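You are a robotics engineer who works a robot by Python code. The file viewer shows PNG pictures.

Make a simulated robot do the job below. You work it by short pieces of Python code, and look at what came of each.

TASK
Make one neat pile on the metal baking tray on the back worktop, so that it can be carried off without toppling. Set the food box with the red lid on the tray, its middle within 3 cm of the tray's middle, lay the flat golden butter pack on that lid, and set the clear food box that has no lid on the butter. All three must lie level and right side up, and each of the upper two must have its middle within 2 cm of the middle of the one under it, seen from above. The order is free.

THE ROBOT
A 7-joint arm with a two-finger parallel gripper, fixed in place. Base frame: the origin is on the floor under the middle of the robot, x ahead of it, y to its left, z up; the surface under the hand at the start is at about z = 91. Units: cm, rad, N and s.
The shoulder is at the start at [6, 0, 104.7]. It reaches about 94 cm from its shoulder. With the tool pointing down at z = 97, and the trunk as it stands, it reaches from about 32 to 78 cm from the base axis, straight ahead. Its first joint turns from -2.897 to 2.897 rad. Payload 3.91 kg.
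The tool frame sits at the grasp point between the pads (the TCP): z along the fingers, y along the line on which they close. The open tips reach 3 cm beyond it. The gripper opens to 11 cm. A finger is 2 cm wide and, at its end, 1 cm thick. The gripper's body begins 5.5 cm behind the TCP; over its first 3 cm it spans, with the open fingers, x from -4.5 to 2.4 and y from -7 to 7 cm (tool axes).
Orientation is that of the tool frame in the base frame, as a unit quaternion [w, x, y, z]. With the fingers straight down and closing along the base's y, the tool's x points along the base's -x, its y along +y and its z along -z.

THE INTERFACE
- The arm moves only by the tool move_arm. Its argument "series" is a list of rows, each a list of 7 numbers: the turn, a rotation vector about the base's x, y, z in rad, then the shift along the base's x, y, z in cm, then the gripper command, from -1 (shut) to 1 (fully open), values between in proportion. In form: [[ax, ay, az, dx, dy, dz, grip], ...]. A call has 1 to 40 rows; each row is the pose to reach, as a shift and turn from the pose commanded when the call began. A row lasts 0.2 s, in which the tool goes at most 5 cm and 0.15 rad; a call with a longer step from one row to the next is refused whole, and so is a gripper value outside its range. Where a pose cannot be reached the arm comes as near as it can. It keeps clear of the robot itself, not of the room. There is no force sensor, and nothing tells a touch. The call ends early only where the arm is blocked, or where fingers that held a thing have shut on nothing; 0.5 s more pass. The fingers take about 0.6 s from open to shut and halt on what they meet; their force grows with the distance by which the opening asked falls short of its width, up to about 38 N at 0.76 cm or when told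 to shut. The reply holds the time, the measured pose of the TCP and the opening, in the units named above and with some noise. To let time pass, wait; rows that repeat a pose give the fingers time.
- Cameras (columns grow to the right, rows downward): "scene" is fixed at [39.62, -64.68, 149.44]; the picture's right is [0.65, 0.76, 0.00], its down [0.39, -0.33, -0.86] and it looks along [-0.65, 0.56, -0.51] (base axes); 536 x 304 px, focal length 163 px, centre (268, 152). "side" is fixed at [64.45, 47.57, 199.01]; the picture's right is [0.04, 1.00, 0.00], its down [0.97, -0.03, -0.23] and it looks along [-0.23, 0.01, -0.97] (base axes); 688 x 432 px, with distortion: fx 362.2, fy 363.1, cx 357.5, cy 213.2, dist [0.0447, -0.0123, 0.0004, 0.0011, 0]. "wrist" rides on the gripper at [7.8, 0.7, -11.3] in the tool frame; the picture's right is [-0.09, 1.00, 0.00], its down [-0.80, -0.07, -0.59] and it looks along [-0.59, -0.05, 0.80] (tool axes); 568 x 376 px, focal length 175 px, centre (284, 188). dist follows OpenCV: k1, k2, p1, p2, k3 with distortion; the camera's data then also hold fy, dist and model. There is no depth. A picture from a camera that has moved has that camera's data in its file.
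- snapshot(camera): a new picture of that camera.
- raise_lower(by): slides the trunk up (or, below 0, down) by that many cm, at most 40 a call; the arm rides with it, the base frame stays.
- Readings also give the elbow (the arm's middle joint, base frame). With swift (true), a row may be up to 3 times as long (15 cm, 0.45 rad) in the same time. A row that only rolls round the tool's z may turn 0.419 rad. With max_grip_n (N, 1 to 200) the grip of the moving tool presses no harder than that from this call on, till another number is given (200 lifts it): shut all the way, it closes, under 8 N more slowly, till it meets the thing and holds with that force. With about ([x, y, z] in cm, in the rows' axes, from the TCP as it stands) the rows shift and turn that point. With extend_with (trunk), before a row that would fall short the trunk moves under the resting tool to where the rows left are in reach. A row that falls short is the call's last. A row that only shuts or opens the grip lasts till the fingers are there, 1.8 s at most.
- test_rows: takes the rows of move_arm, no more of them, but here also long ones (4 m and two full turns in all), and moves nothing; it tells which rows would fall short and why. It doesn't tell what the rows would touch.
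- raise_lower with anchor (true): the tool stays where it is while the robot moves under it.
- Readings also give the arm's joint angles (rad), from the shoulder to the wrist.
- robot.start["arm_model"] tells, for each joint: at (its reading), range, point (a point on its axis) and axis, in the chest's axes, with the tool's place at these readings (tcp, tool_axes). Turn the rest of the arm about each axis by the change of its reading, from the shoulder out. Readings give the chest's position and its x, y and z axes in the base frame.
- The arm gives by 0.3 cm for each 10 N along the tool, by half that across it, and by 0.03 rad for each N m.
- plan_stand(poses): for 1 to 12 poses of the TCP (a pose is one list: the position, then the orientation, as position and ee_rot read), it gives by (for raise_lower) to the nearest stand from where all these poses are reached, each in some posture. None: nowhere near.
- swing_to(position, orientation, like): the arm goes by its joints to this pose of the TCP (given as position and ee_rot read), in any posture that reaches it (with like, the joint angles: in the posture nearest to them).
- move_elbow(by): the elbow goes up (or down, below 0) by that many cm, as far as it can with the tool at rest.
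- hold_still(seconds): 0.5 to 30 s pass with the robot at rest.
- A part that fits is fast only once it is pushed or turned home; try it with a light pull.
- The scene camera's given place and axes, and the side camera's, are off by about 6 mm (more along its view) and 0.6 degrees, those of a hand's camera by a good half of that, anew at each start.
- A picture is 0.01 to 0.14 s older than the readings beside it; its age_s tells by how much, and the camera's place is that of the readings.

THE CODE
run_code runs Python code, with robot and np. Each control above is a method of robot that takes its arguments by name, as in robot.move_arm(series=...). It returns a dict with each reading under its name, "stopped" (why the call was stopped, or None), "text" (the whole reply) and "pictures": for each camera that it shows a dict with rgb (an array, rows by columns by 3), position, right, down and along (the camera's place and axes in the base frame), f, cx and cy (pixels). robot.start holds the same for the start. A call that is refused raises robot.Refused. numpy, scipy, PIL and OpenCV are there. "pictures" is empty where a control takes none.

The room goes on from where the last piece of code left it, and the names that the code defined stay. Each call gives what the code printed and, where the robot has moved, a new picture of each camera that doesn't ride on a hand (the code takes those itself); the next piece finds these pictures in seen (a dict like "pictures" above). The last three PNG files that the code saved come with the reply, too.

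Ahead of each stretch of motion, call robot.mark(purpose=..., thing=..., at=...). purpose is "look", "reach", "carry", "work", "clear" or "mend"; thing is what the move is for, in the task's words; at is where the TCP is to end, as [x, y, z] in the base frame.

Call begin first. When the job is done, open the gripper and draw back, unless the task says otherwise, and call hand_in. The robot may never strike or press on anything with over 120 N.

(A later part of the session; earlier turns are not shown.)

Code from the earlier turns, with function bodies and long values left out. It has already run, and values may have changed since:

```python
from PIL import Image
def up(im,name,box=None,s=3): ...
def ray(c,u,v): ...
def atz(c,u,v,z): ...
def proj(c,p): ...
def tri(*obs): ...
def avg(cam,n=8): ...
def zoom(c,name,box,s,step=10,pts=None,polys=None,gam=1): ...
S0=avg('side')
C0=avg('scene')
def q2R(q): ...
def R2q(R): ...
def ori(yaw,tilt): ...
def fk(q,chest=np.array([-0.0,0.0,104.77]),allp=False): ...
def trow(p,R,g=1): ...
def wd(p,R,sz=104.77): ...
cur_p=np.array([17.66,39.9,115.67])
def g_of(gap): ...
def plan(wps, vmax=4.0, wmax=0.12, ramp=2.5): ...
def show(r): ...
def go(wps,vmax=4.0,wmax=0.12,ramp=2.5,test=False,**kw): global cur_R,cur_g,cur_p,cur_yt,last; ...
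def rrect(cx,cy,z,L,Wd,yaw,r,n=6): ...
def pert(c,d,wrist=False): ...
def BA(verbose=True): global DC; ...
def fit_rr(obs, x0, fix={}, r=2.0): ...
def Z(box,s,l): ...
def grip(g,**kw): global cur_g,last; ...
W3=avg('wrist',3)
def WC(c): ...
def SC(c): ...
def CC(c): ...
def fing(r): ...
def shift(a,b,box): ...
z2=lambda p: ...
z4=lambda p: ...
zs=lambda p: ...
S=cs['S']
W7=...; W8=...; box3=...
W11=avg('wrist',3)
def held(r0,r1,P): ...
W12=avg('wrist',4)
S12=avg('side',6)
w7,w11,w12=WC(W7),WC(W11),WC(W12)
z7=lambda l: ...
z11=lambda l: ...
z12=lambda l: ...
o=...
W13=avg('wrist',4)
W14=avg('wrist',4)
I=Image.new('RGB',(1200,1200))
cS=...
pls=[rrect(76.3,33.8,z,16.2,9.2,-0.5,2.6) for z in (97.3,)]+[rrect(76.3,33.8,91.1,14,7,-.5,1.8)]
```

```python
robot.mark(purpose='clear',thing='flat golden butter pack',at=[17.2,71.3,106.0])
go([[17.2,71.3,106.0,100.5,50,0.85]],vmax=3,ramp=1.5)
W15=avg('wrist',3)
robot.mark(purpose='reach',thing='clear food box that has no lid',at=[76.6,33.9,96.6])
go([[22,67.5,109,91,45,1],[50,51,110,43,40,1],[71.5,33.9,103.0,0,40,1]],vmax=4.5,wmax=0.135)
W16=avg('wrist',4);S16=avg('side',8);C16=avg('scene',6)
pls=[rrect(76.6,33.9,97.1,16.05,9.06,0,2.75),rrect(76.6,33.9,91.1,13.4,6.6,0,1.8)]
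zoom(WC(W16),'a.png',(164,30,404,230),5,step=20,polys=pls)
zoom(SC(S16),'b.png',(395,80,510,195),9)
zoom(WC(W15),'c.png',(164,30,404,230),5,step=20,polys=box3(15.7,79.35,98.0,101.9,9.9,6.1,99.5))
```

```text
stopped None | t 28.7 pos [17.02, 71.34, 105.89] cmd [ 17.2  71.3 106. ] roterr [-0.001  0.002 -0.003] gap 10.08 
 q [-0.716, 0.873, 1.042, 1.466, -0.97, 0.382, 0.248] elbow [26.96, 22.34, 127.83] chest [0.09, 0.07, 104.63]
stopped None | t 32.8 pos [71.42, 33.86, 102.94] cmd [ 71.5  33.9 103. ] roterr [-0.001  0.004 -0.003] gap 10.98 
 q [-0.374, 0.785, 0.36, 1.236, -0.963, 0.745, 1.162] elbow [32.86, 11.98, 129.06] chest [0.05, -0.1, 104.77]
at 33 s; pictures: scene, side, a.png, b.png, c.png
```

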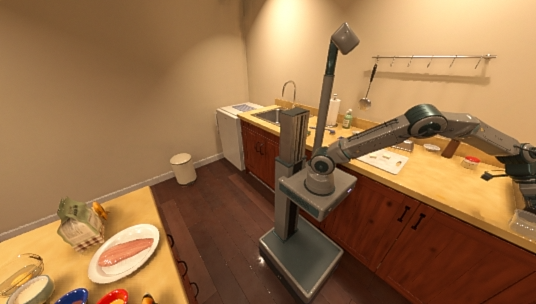

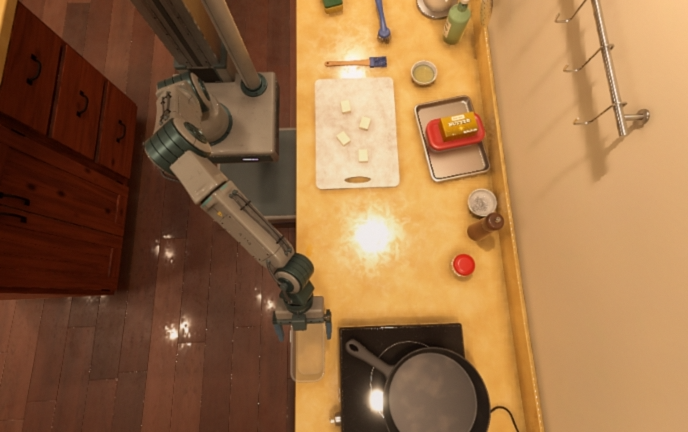

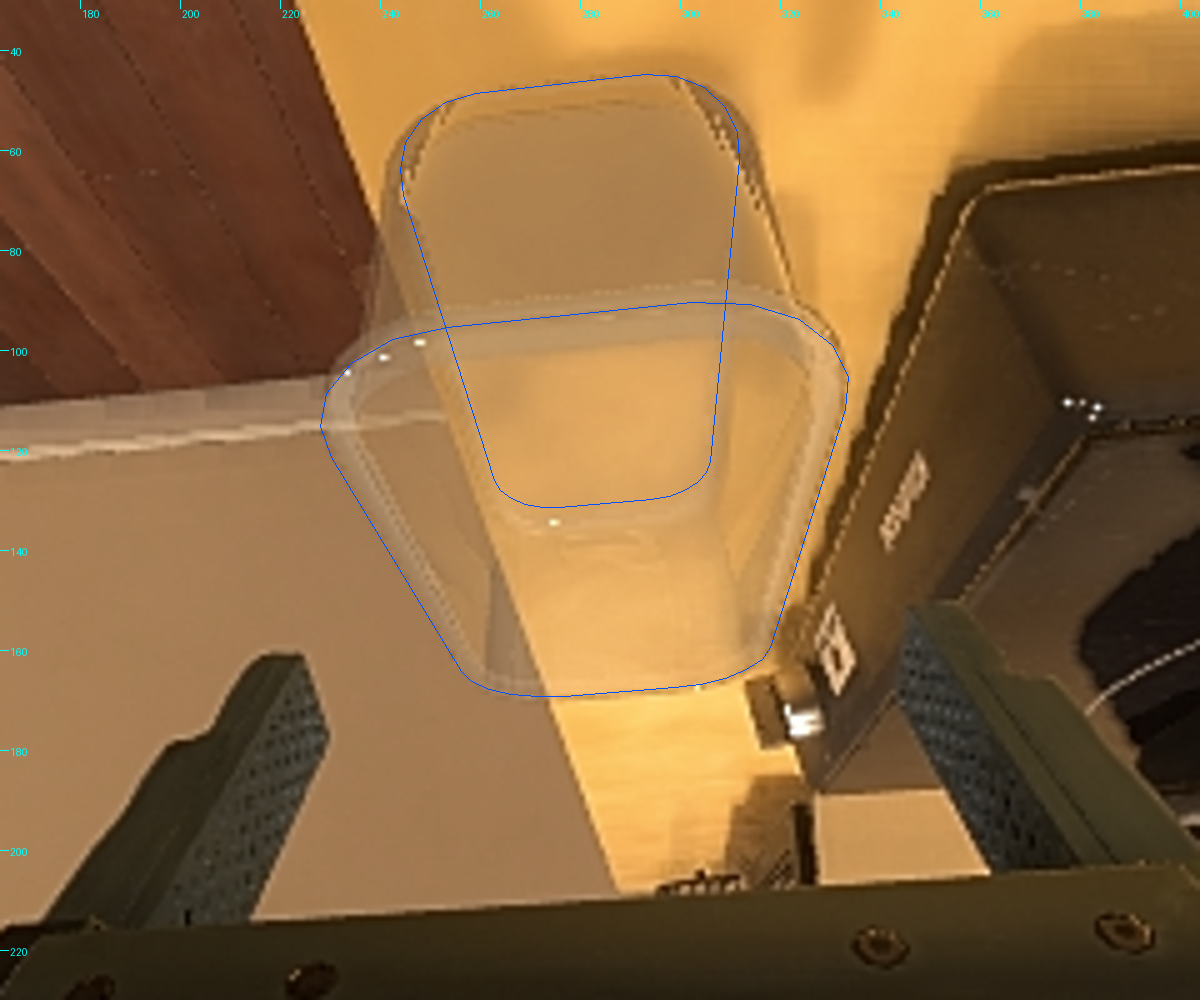

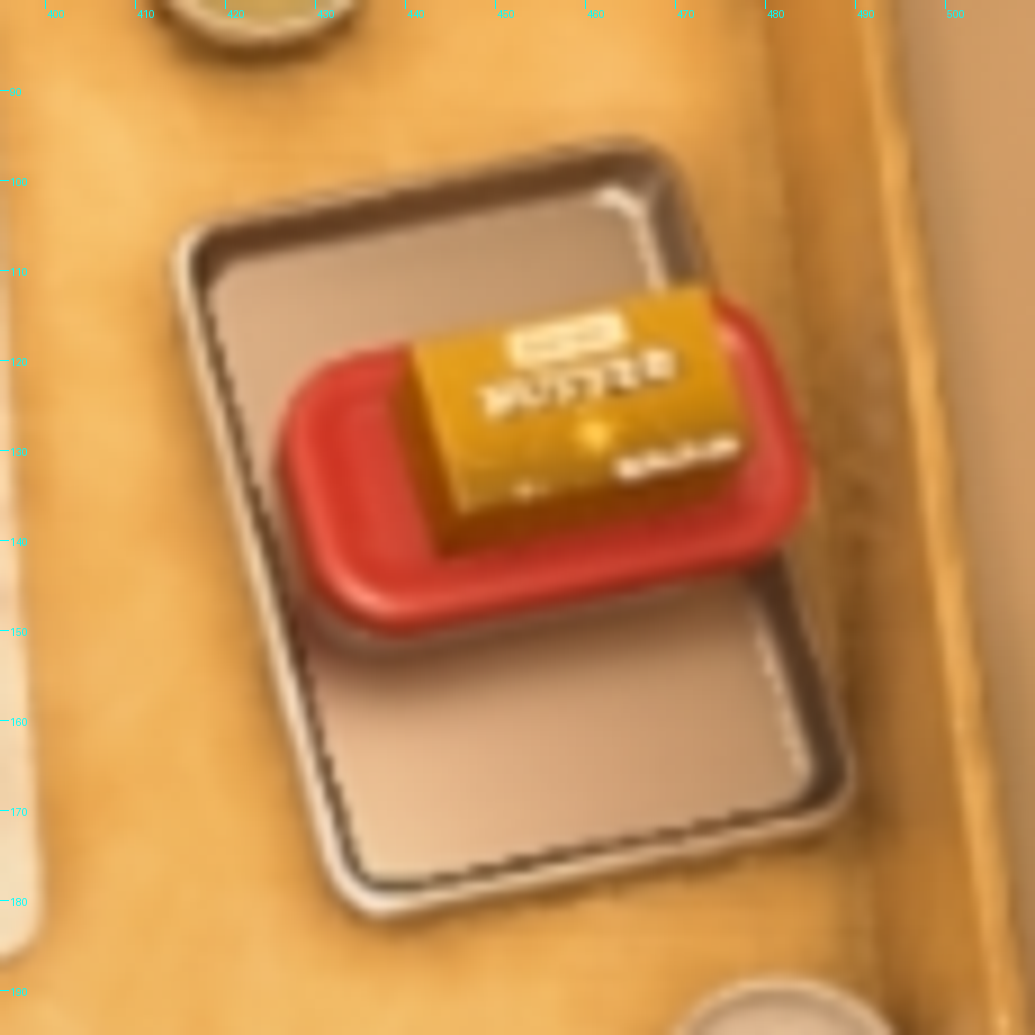

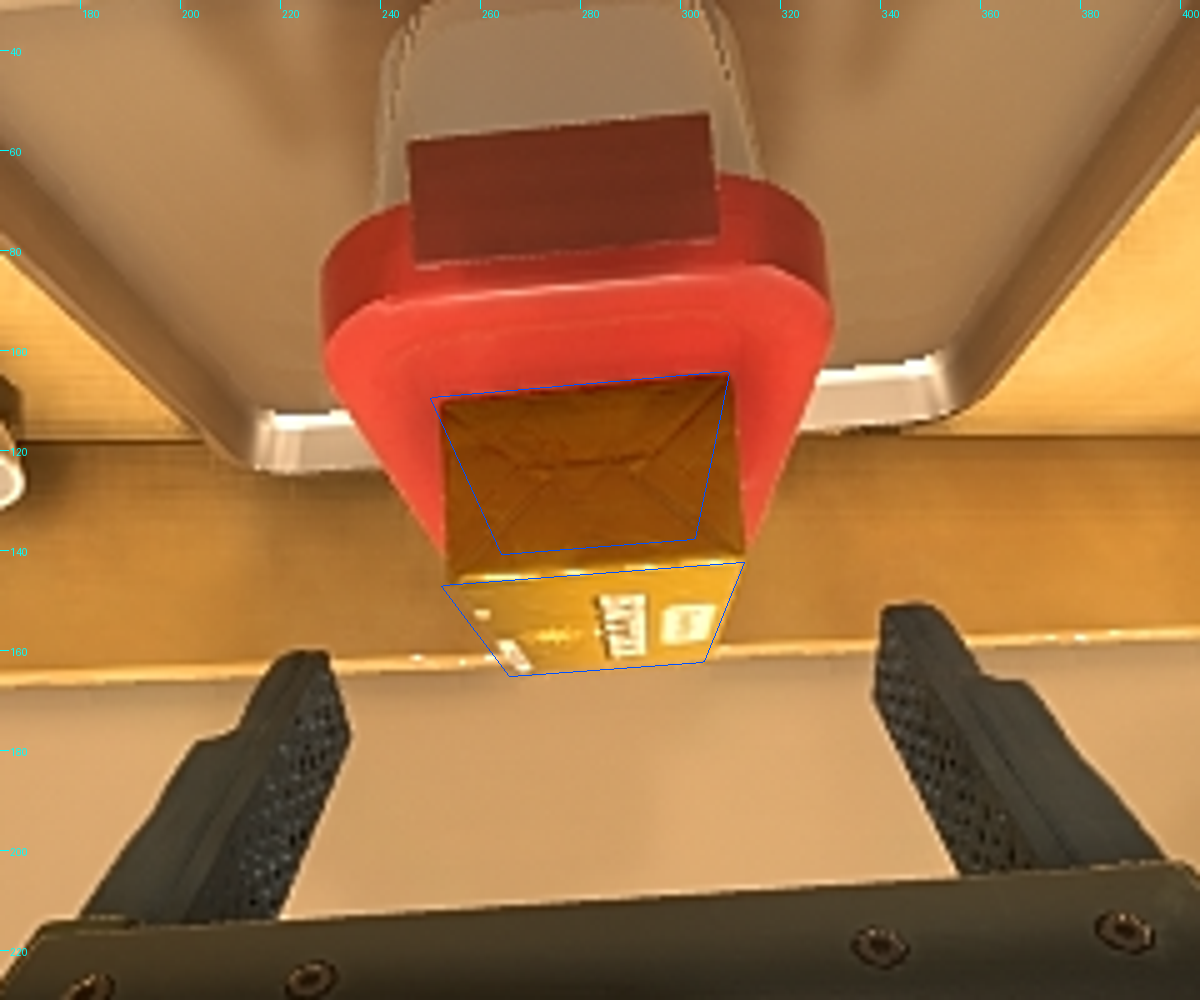

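```python
robot.mark(purpose='reach',thing='clear food box that has no lid',at=[76.65,33.92,96.95])
r=go([[76.65,33.92,96.95,0,40,1]],vmax=2.3,ramp=2)
W17=avg('wrist',3)
if r and r['stopped'] is None and np.linalg.norm(np.array(r['position'])-cur_p)<0.5:
    grip(-1,max_grip_n=16)
pick3=last
W18=avg('wrist',4);S18=avg('side',6)
zoom(WC(W17),'a.png',(134,30,434,230),4,step=50,polys=pls)
zoom(WC(W18),'b.png',(134,30,434,230),4,step=50,polys=pls)
zoom(SC(S18),'c.png',(270,295,360,395),10,polys=pls[:1])
go([[75.8,34,102,0,40,-1],[50,55,110.5,45,40,-1],[22,74.5,111.2,90,40,-1],[15.65,79.35,110.0,99.7,40,-1]],vmax=4.5,wmax=.13,test=True)
```

```text
stopped None | t 34.3 pos [76.57, 33.95, 96.86] cmd [76.65 33.92 96.95] roterr [0.    0.004 0.   ] gap 10.98 
 q [-0.375, 0.979, 0.337, 1.033, -0.967, 0.717, 1.098] elbow [36.86, 13.92, 123.14] chest [0.06, -0.09, 104.77]
stopped None | t 35.6 pos [76.58, 33.93, 96.84] cmd [76.65 33.92 96.95] roterr [ 0.003  0.002 -0.003] gap 9.01 
 q [-0.375, 0.976, 0.332, 1.042, -0.97, 0.709, 1.108] elbow [36.72, 13.57, 122.89] chest [0.07, -0.09, 104.77]
21 every row is in reach
[[ 76.6  33.9  97.9   0.   40.   -1.   67.2]
 [ 76.2  34.  100.5   0.   40.   -1.   67.4]
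 [ 74.2  34.8 104.    1.5  40.   -1.   66.6]
 [ 71.   37.2 106.    6.4  40.   -1.   65.2]
 [ 67.7  39.9 107.3  12.3  40.   -1.   64. ]
 [ 64.5  42.8 108.3  18.4  40.   -1.   63. ]
 [ 61.2  45.7 109.1  24.6  40.   -1.   62.3]
 [ 57.8  48.6 109.7  30.9  40.   -1.   61.8]
 [ 54.4  51.5 110.1  37.2  40.   -1.   61.4]
 [ 51.   54.3 110.4  43.3  40.   -1.   61.3]
 [ 47.4  56.9 110.6  49.3  40.   -1.   61.2]
 [ 43.8  59.5 110.8  55.3  40.   -1.   61.3]
 [ 40.1  62.  110.9  61.3  40.   -1.   61.6]
 [ 36.4  64.5 111.   67.3  40.   -1.   62.2]
 [ 32.7  67.  111.1  73.2  40.   -1.   63. ]
 [ 29.   69.5 111.2  79.   40.   -1.   64.1]
 [ 25.4  72.1 111.2  84.8  40.   -1.   65.5]
 [ 21.7  74.7 111.2  90.4  40.   -1.   67.3]
 [ 18.4  77.2 110.7  95.6  40.   -1.   69. ]
 [ 16.3  78.8 110.2  98.7  40.   -1.   70.2]
 [ 15.6  79.4 110.   99.7  40.   -1.   70.6]]
at 36 s; pictures: scene, side, a.png, b.png, c.png
```

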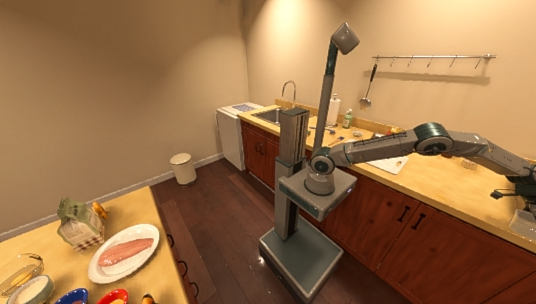

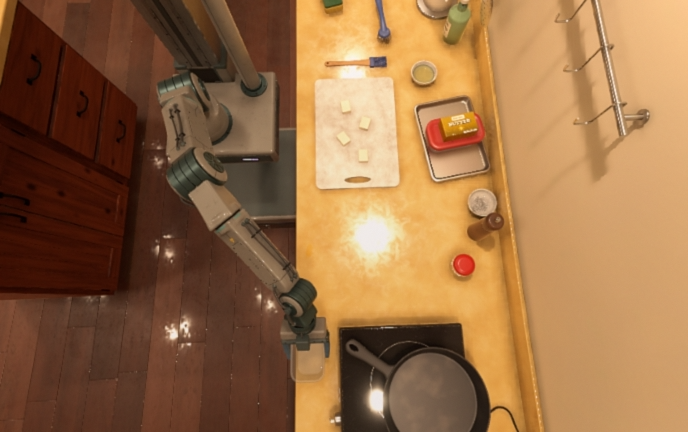

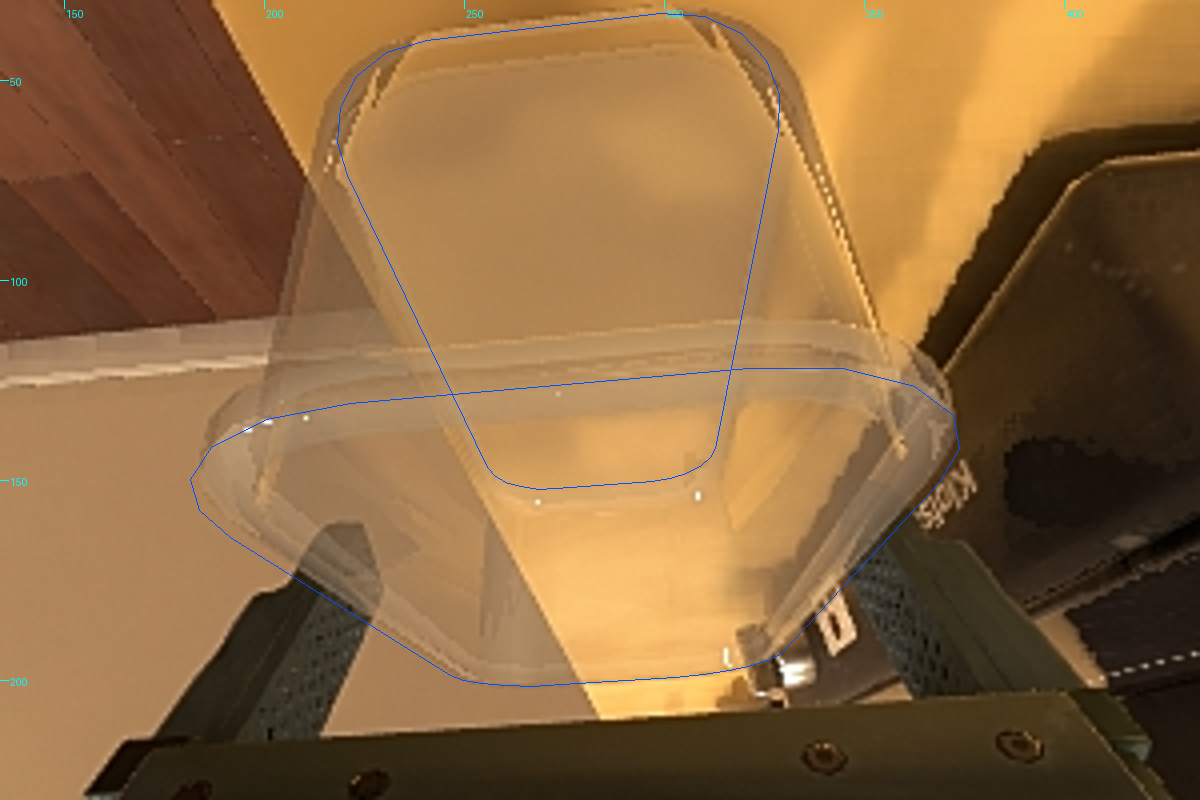

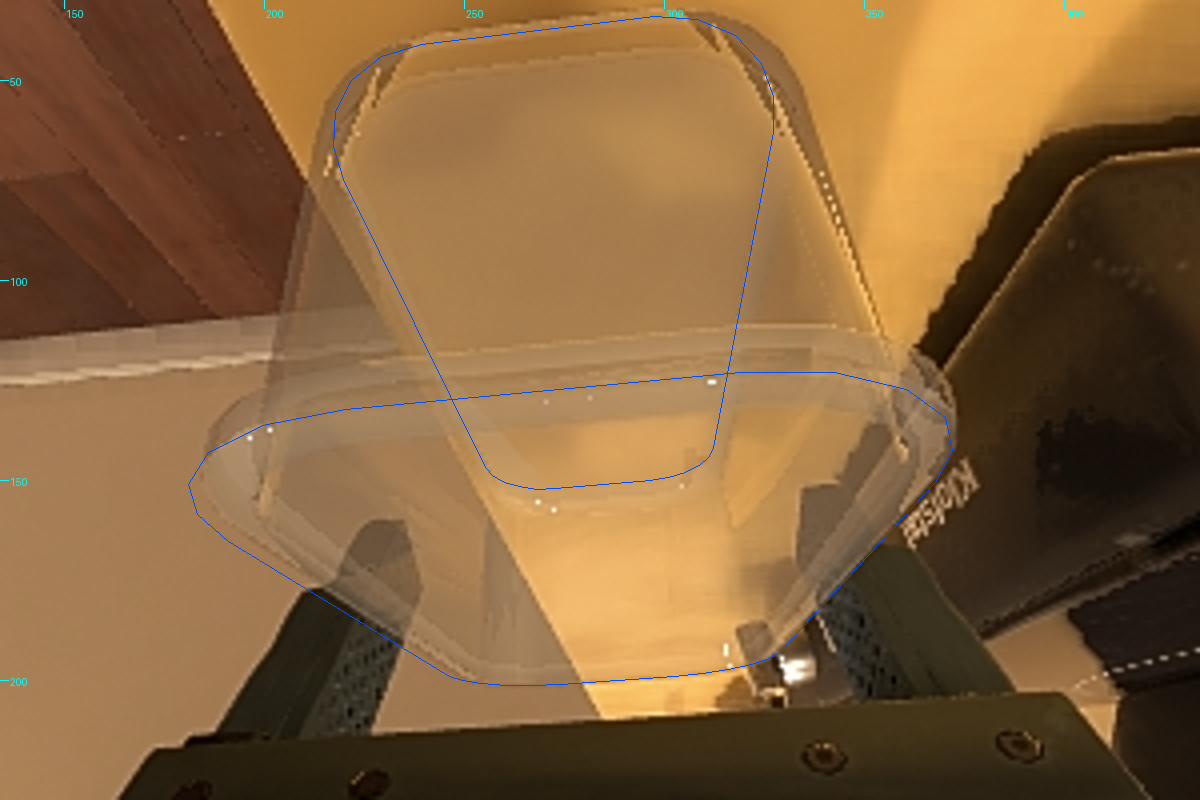

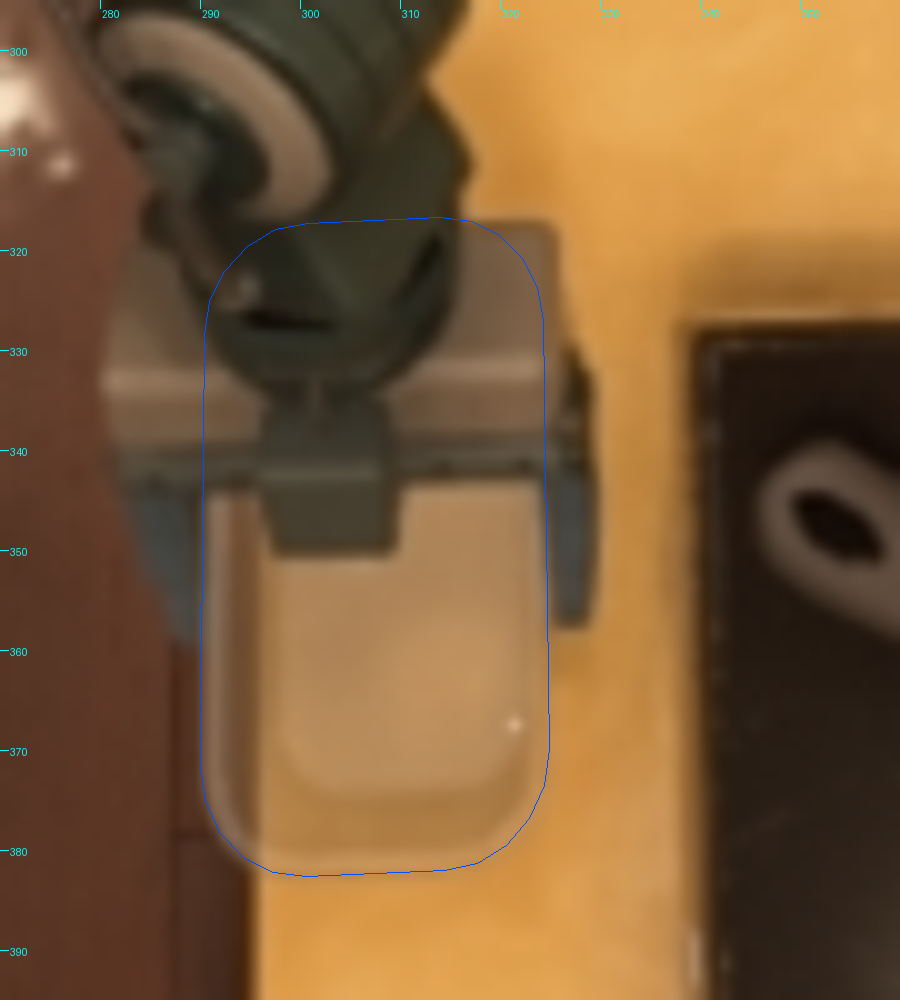

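```python
robot.mark(purpose='carry',thing='clear food box that has no lid',at=[15.65,79.35,107.7])
go([[75,33.9,102,0,40,-1],[62,37.5,109,12,40,-1],[43,58,111.2,53,40,-1],[22,74.5,111.2,90,40,-1],[15.65,79.35,110.0,99.7,40,-1]],vmax=4.3,wmax=.125)
W19=avg('wrist',4);S19=avg('side',8);hov3=last
bt=box3(15.6,79.35,98.0,101.9,9.9,6.0,99.5)
zoom(WC(W19),'a.png',(134,20,434,220),4,step=50,polys=held(pick3,last,pls)+bt[1:])
zoom(SC(S19),'b.png',(405,75,515,165),10,polys=held(pick3,last,pls)[:1]+bt[1:])
zoom(WC(W19),'c.png',(134,30,434,230),4,step=50)
```

```text
stopped None | t 40.8 pos [15.55, 79.52, 109.87] cmd [ 15.65  79.35 110.  ] roterr [ 0.    -0.001 -0.001] gap 9.0 
 q [-1.066, 1.061, 1.035, 0.764, -0.824, 0.916, -0.042] elbow [19.86, 31.69, 121.59] chest [0.06, -0.08, 104.78]
at 41 s; pictures: scene, side, a.png, b.png, c.png
```

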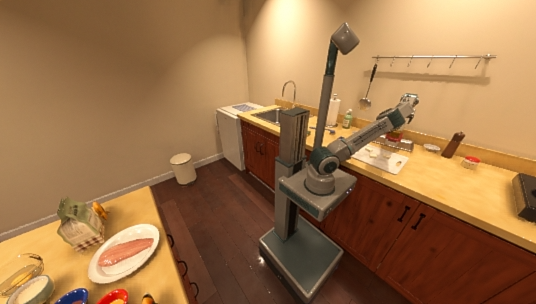

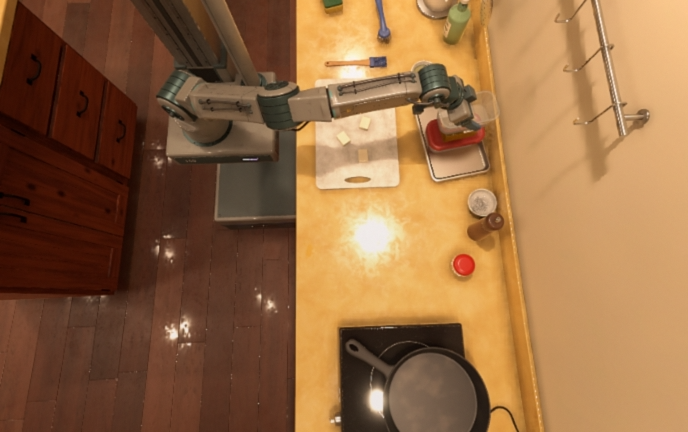

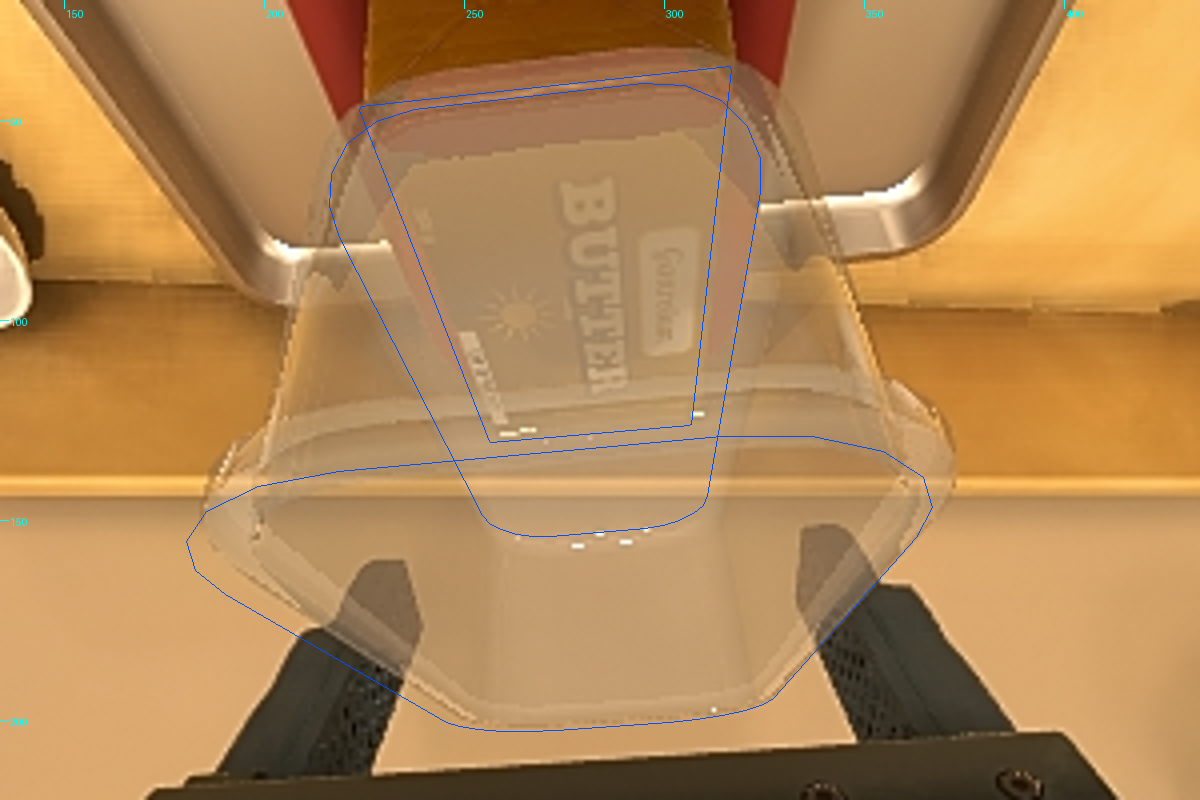

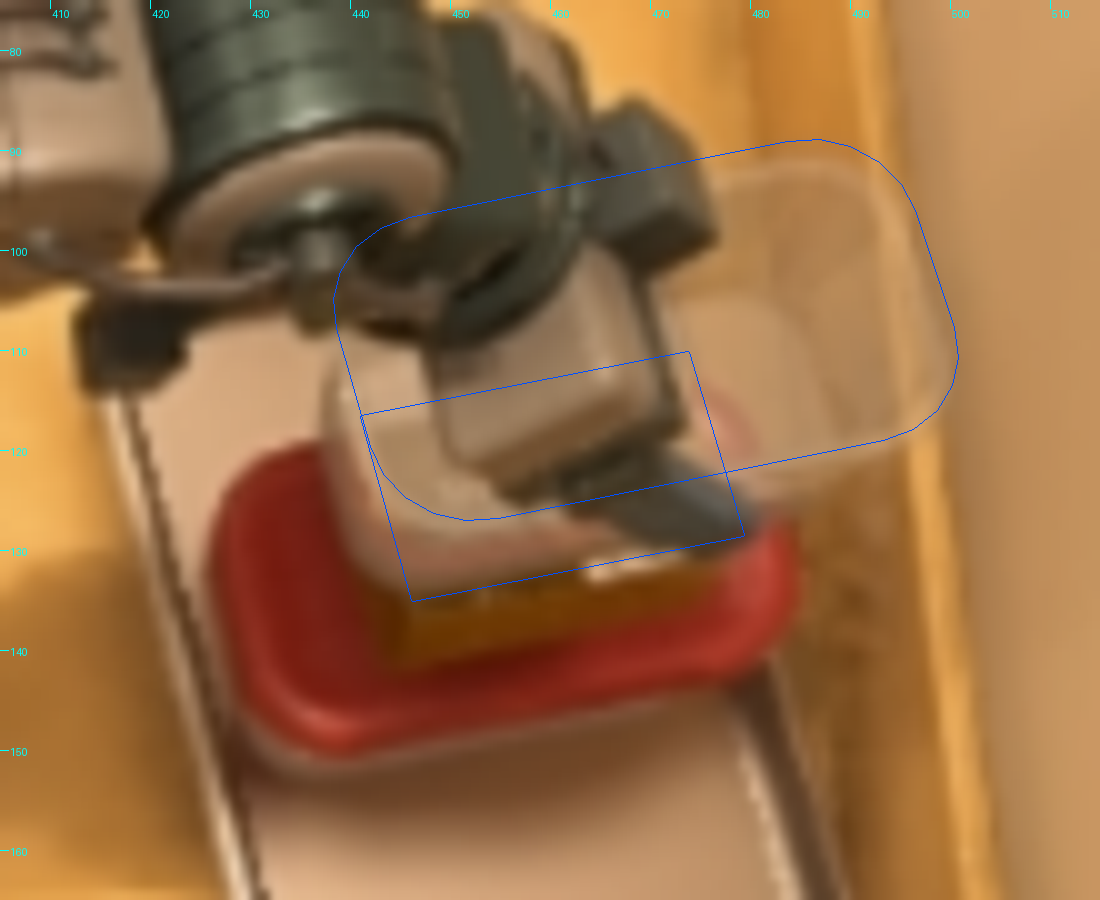

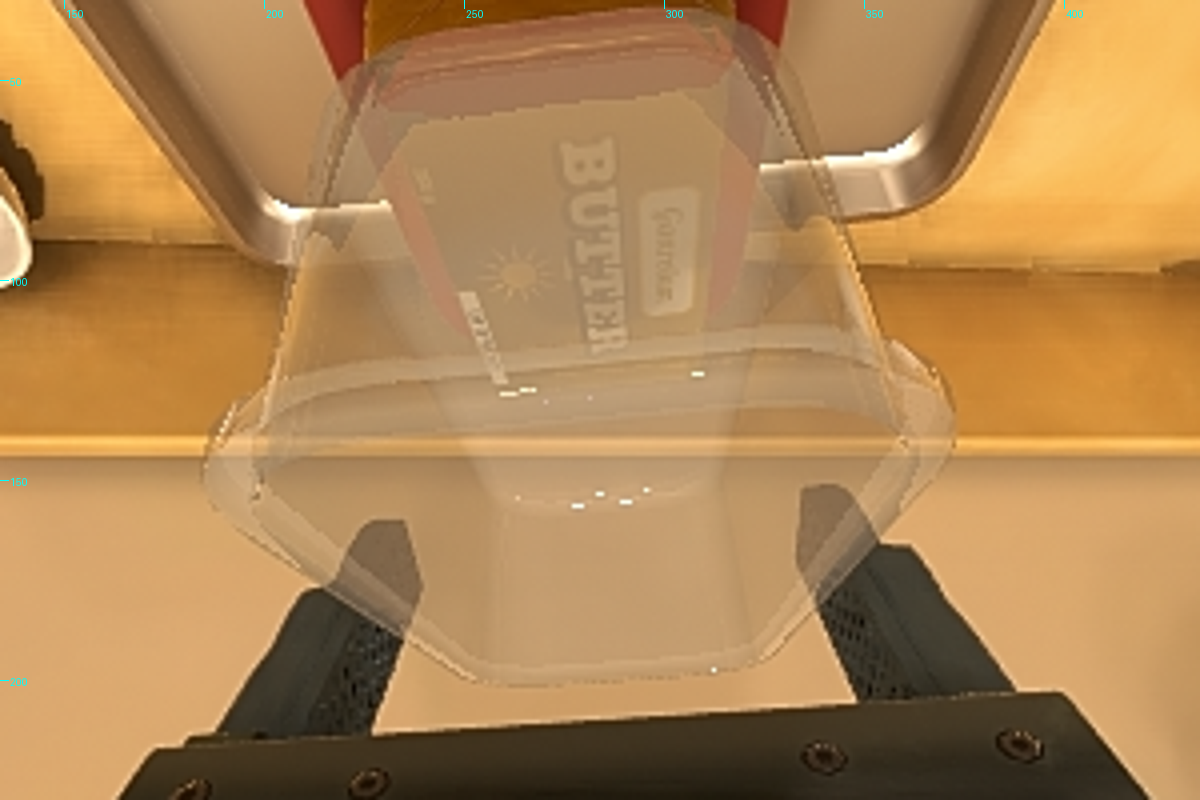

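```python
robot.mark(purpose='carry',thing='clear food box that has no lid',at=[15.62,79.3,107.5])
go([[15.62,79.3,107.5,99.7,40,-1]],vmax=1.0,ramp=2)
W20=avg('wrist',4);place3=last
zoom(WC(W20),'a.png',(134,30,434,230),4,step=50)
zoom(WC(W20),'b.png',(134,0,434,200),4,step=50,polys=bt[1:])
w19,w20=WC(W19),WC(W20)
```

```text
stopped None | t 42.1 pos [15.66, 79.26, 107.72] cmd [ 15.62  79.3  107.5 ] roterr [ 0.001  0.001 -0.003] gap 9.0 
 q [-1.035, 1.077, 1.056, 0.834, -0.871, 0.867, -0.002] elbow [20.93, 31.42, 121.27] chest [0.04, -0.02, 104.62]
at 42 s; pictures: scene, side, a.png, b.png
```

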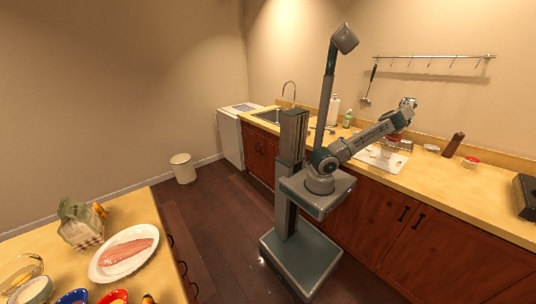

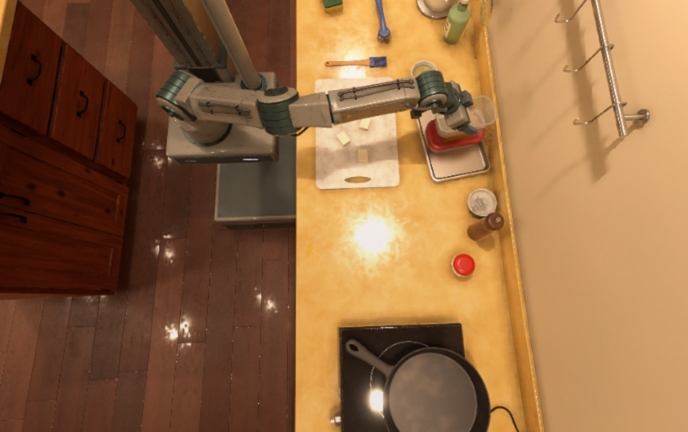

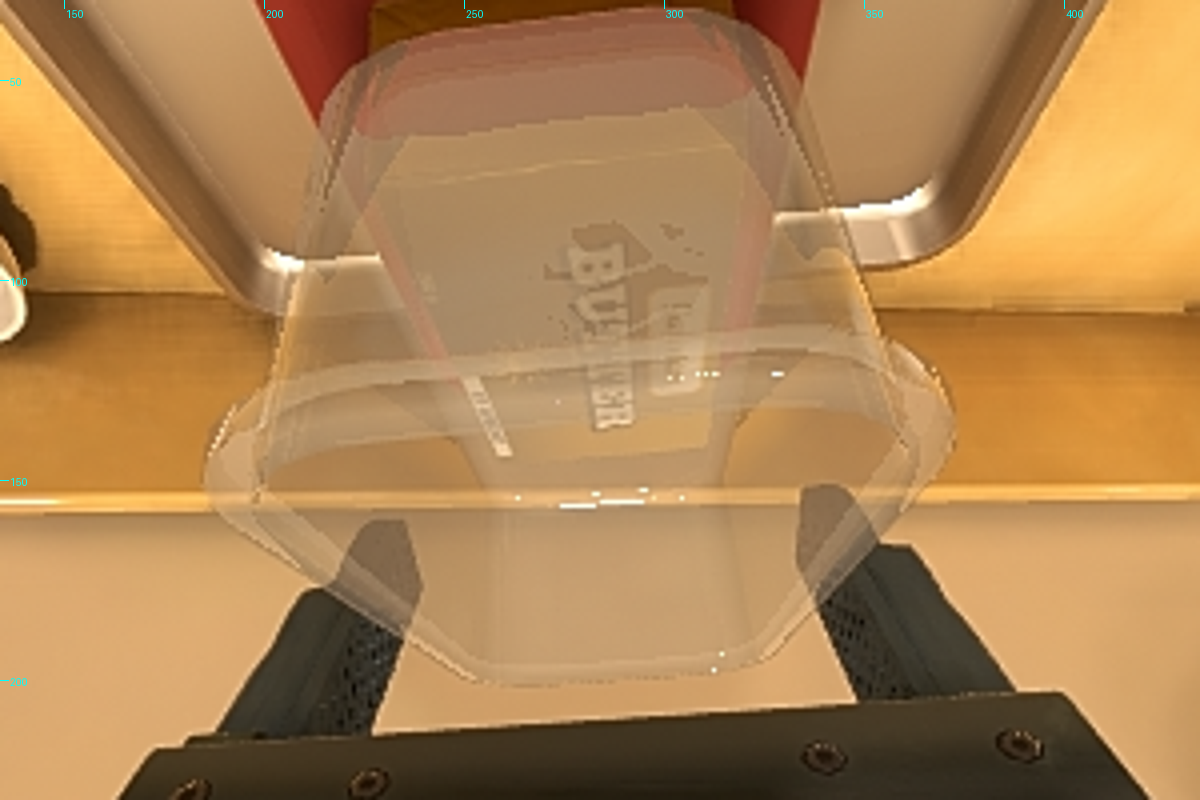

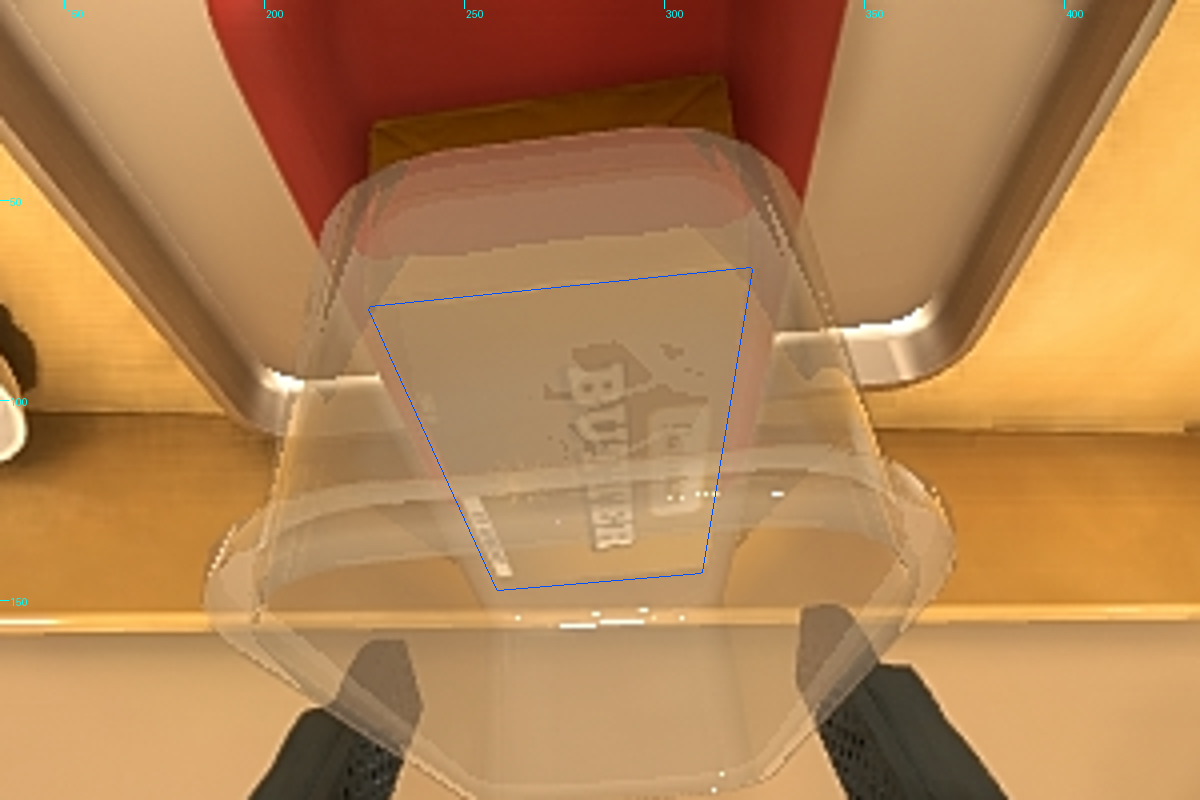

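```python
robot.mark(purpose='clear',thing='clear food box that has no lid',at=[18.0,65.0,119.0])
grip(1)
if last['finger_gap']>10.8:
    go([[16.45,74.4,113.6,99.7,40,1],[18.0,65.0,119.0,99.7,36,1]],vmax=3,ramp=2)
W21=avg('wrist',4);S21=avg('side',8);C21=avg('scene',8)
mod=[rrect(15.6,79.45,98.15,17.0,9.55,99.7,2.97),rrect(15.6,79.35,101.9,9.9,6,99.7,.1),rrect(15.62,79.3,107.95,16.05,9.06,99.7,2.75)]
I=Image.new('RGB',(1200,800));I.paste(zoom(WC(W21),None,(209,0,359,200),4,step=50),(0,0));I.paste(zoom(WC(W21),None,(209,0,359,200),4,step=50,polys=mod),(600,0));I.save('a.png')
zoom(SC(S21),'b.png',(395,75,515,195),9)
zoom(WC(W21),'c.png',(84,0,484,230),3,step=50)
```

```text
stopped None | t 42.7 pos [15.79, 79.15, 107.42] cmd [ 15.62  79.3  107.5 ] roterr [ 0.001  0.004 -0.002] gap 11.0 
 q [-1.033, 1.079, 1.056, 0.838, -0.871, 0.864, 0.0] elbow [20.85, 31.23, 121.1] chest [0.04, -0.01, 104.6]
stopped None | t 45.0 pos [18.07, 64.94, 118.97] cmd [ 18.  65. 119.] roterr [ 0.003  0.001 -0.001] gap 11.0 
 q [-0.634, 0.719, 1.239, 1.292, -0.696, 0.942, 0.044] elbow [24.71, 18.29, 132.86] chest [-0.0, -0.06, 104.74]
at 45 s; pictures: scene, side, a.png, b.png, c.png
```

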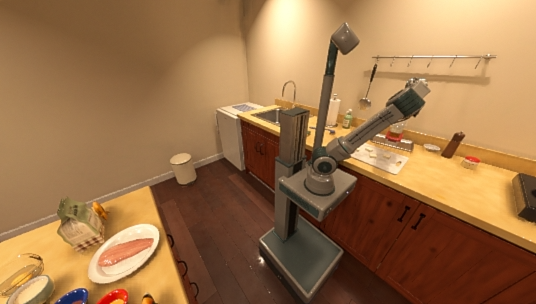

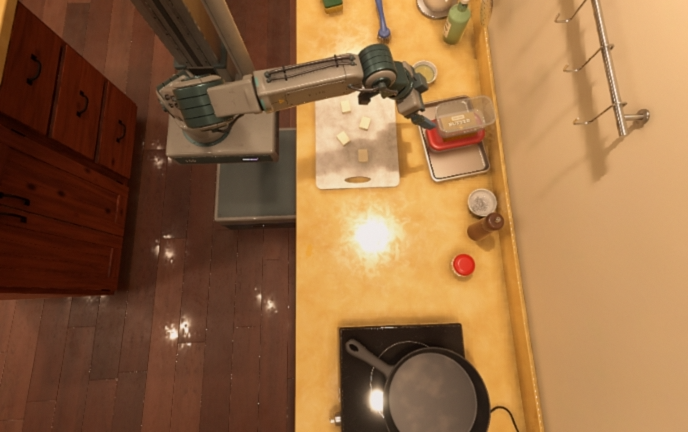

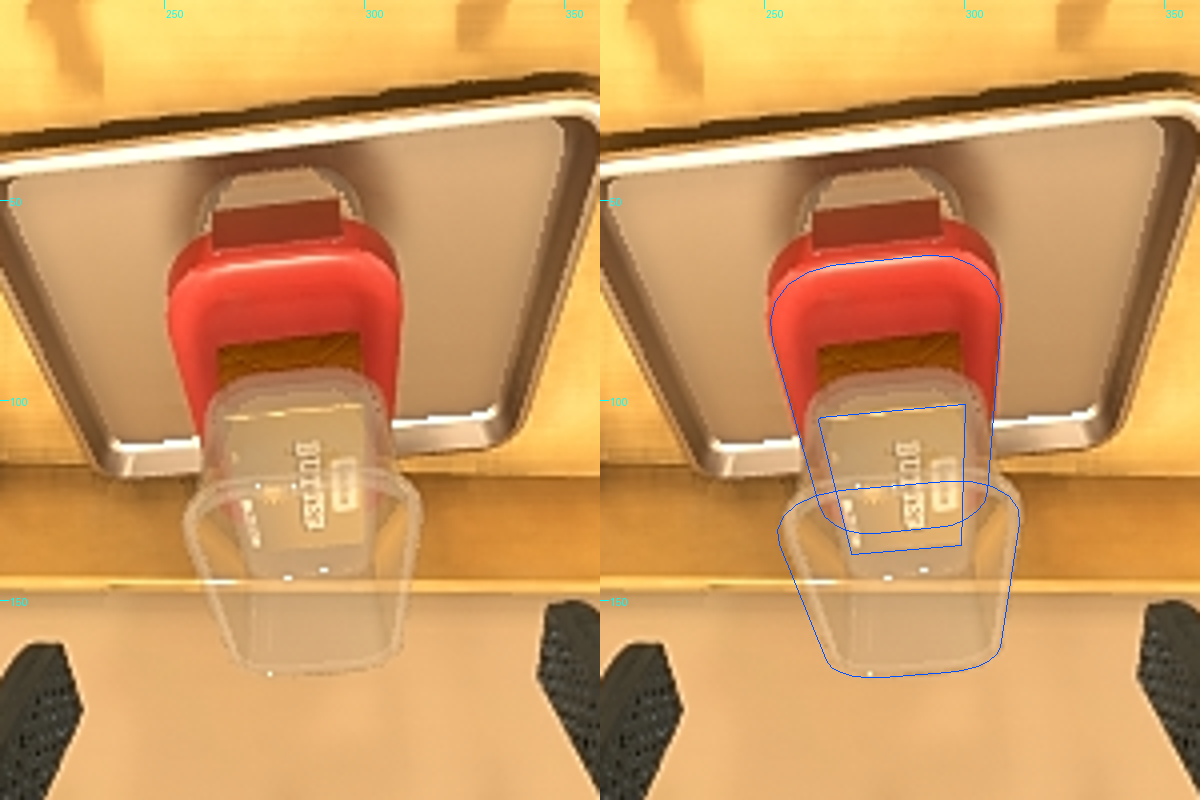

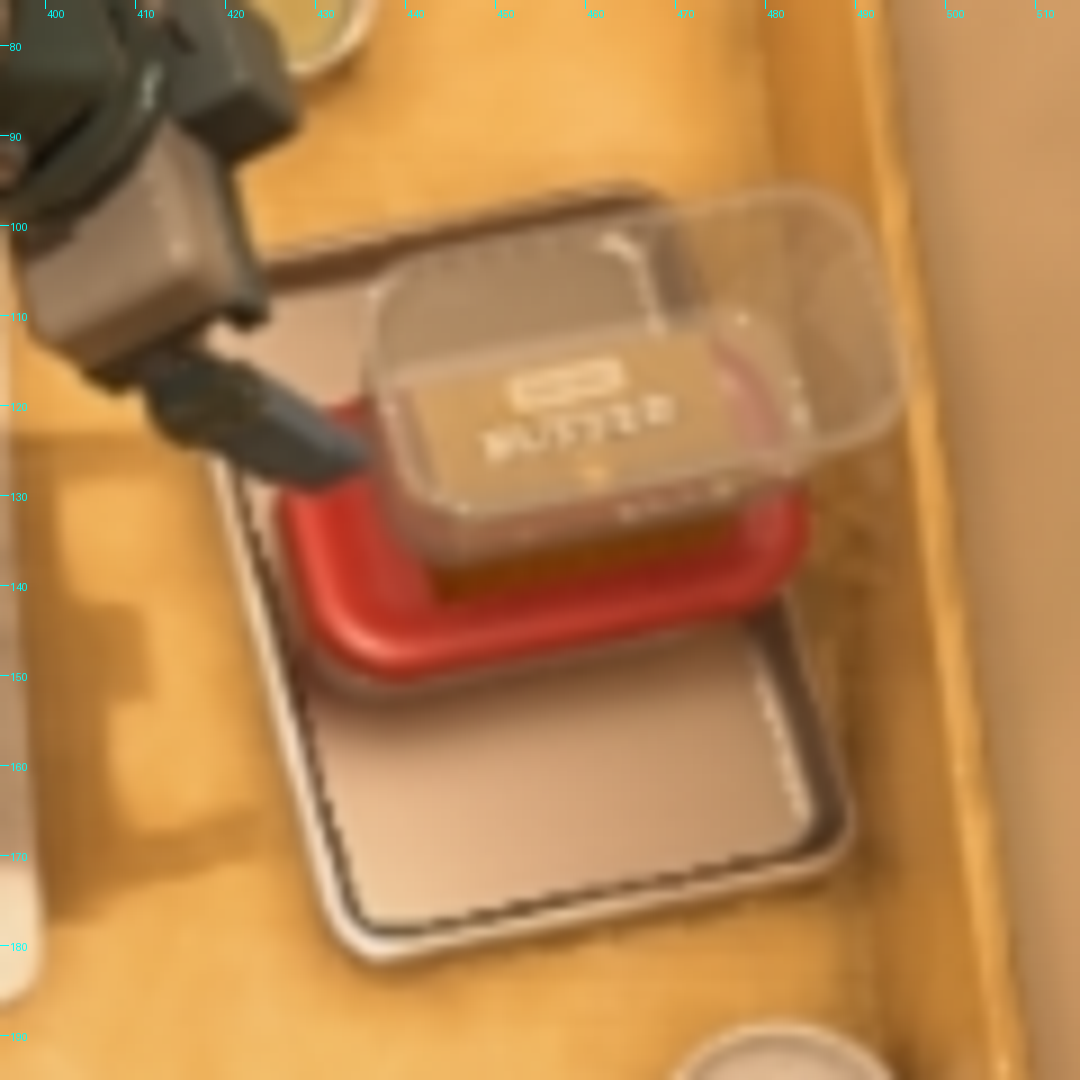

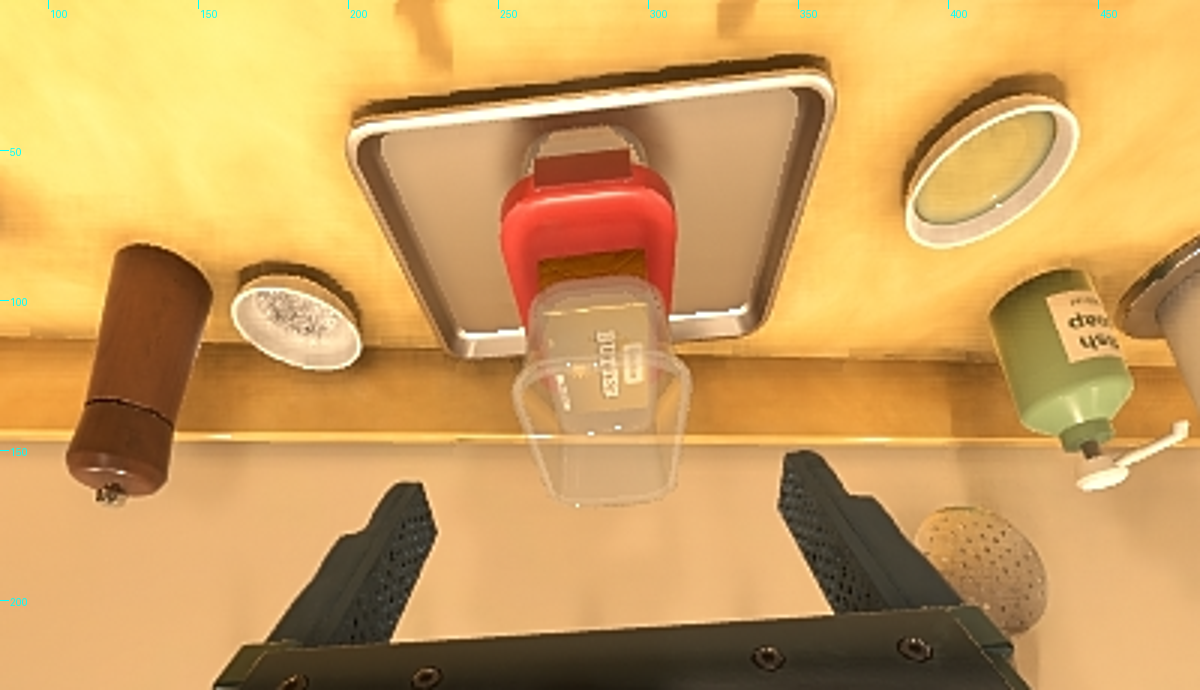

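```python
w=WC(W21)
fit_rr([(w,Z((84,0),3,[(450,108),(600,90),(750,73),(822,160),(785,290),(720,343),(500,358),(420,300),(365,195)]))],[15.7,79,93,26.5,18.5,9,1.5],{'r':1.5,'z':92.7})
fit_rr([(w,Z((209,0),4,[(300,486),(420,530),(405,630),(320,674),(220,640),(190,550),(215,497),(400,487),(390,662),(245,672)]))],[15.6,79.3,108,16,9,99.7,2.7],{'r':2.75,'z':107.9})
print(np.mean([atz(w,*q,101.9) for q in Z((209,0),4,[(220,418),(365,404),(362,543),(252,553)])],0).round(2))
Image.fromarray(np.hstack([S0['rgb'][:,280:560],S21['rgb'][:,280:560]])).resize((1120,864),Image.BICUBIC).save('a.png')
```

```text
{'cx': 15.17, 'cy': 79.34, 'L': 27.03, 'W': 19.34, 'yaw': 9.71, 'r': 1.5, 'z': 92.7} rms 0.6
{'cx': 15.47, 'cy': 79.34, 'L': 16.11, 'W': 8.94, 'yaw': 99.26, 'r': 2.75, 'z': 107.9} rms 0.3
[ 15.59  79.26 101.9 ]
at 45 s; pictures: a.png
```

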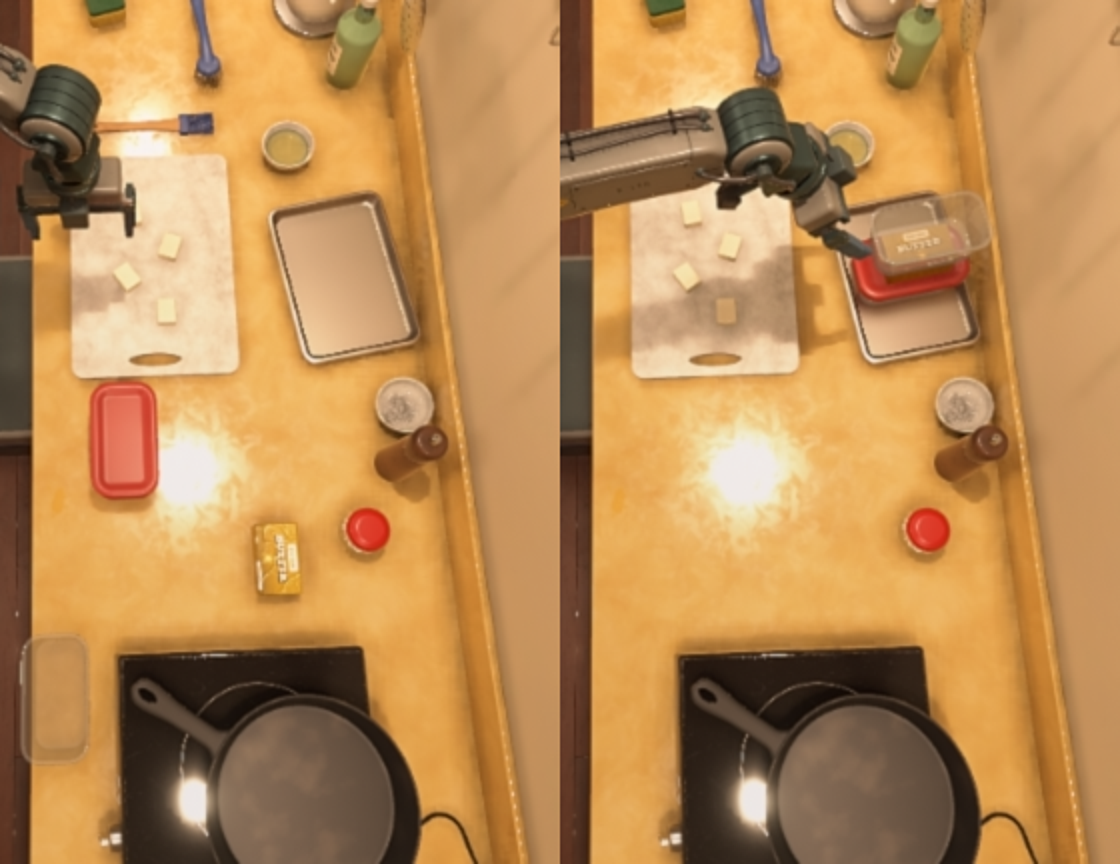

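Request:
hand_in()

```text
Handed in.
```

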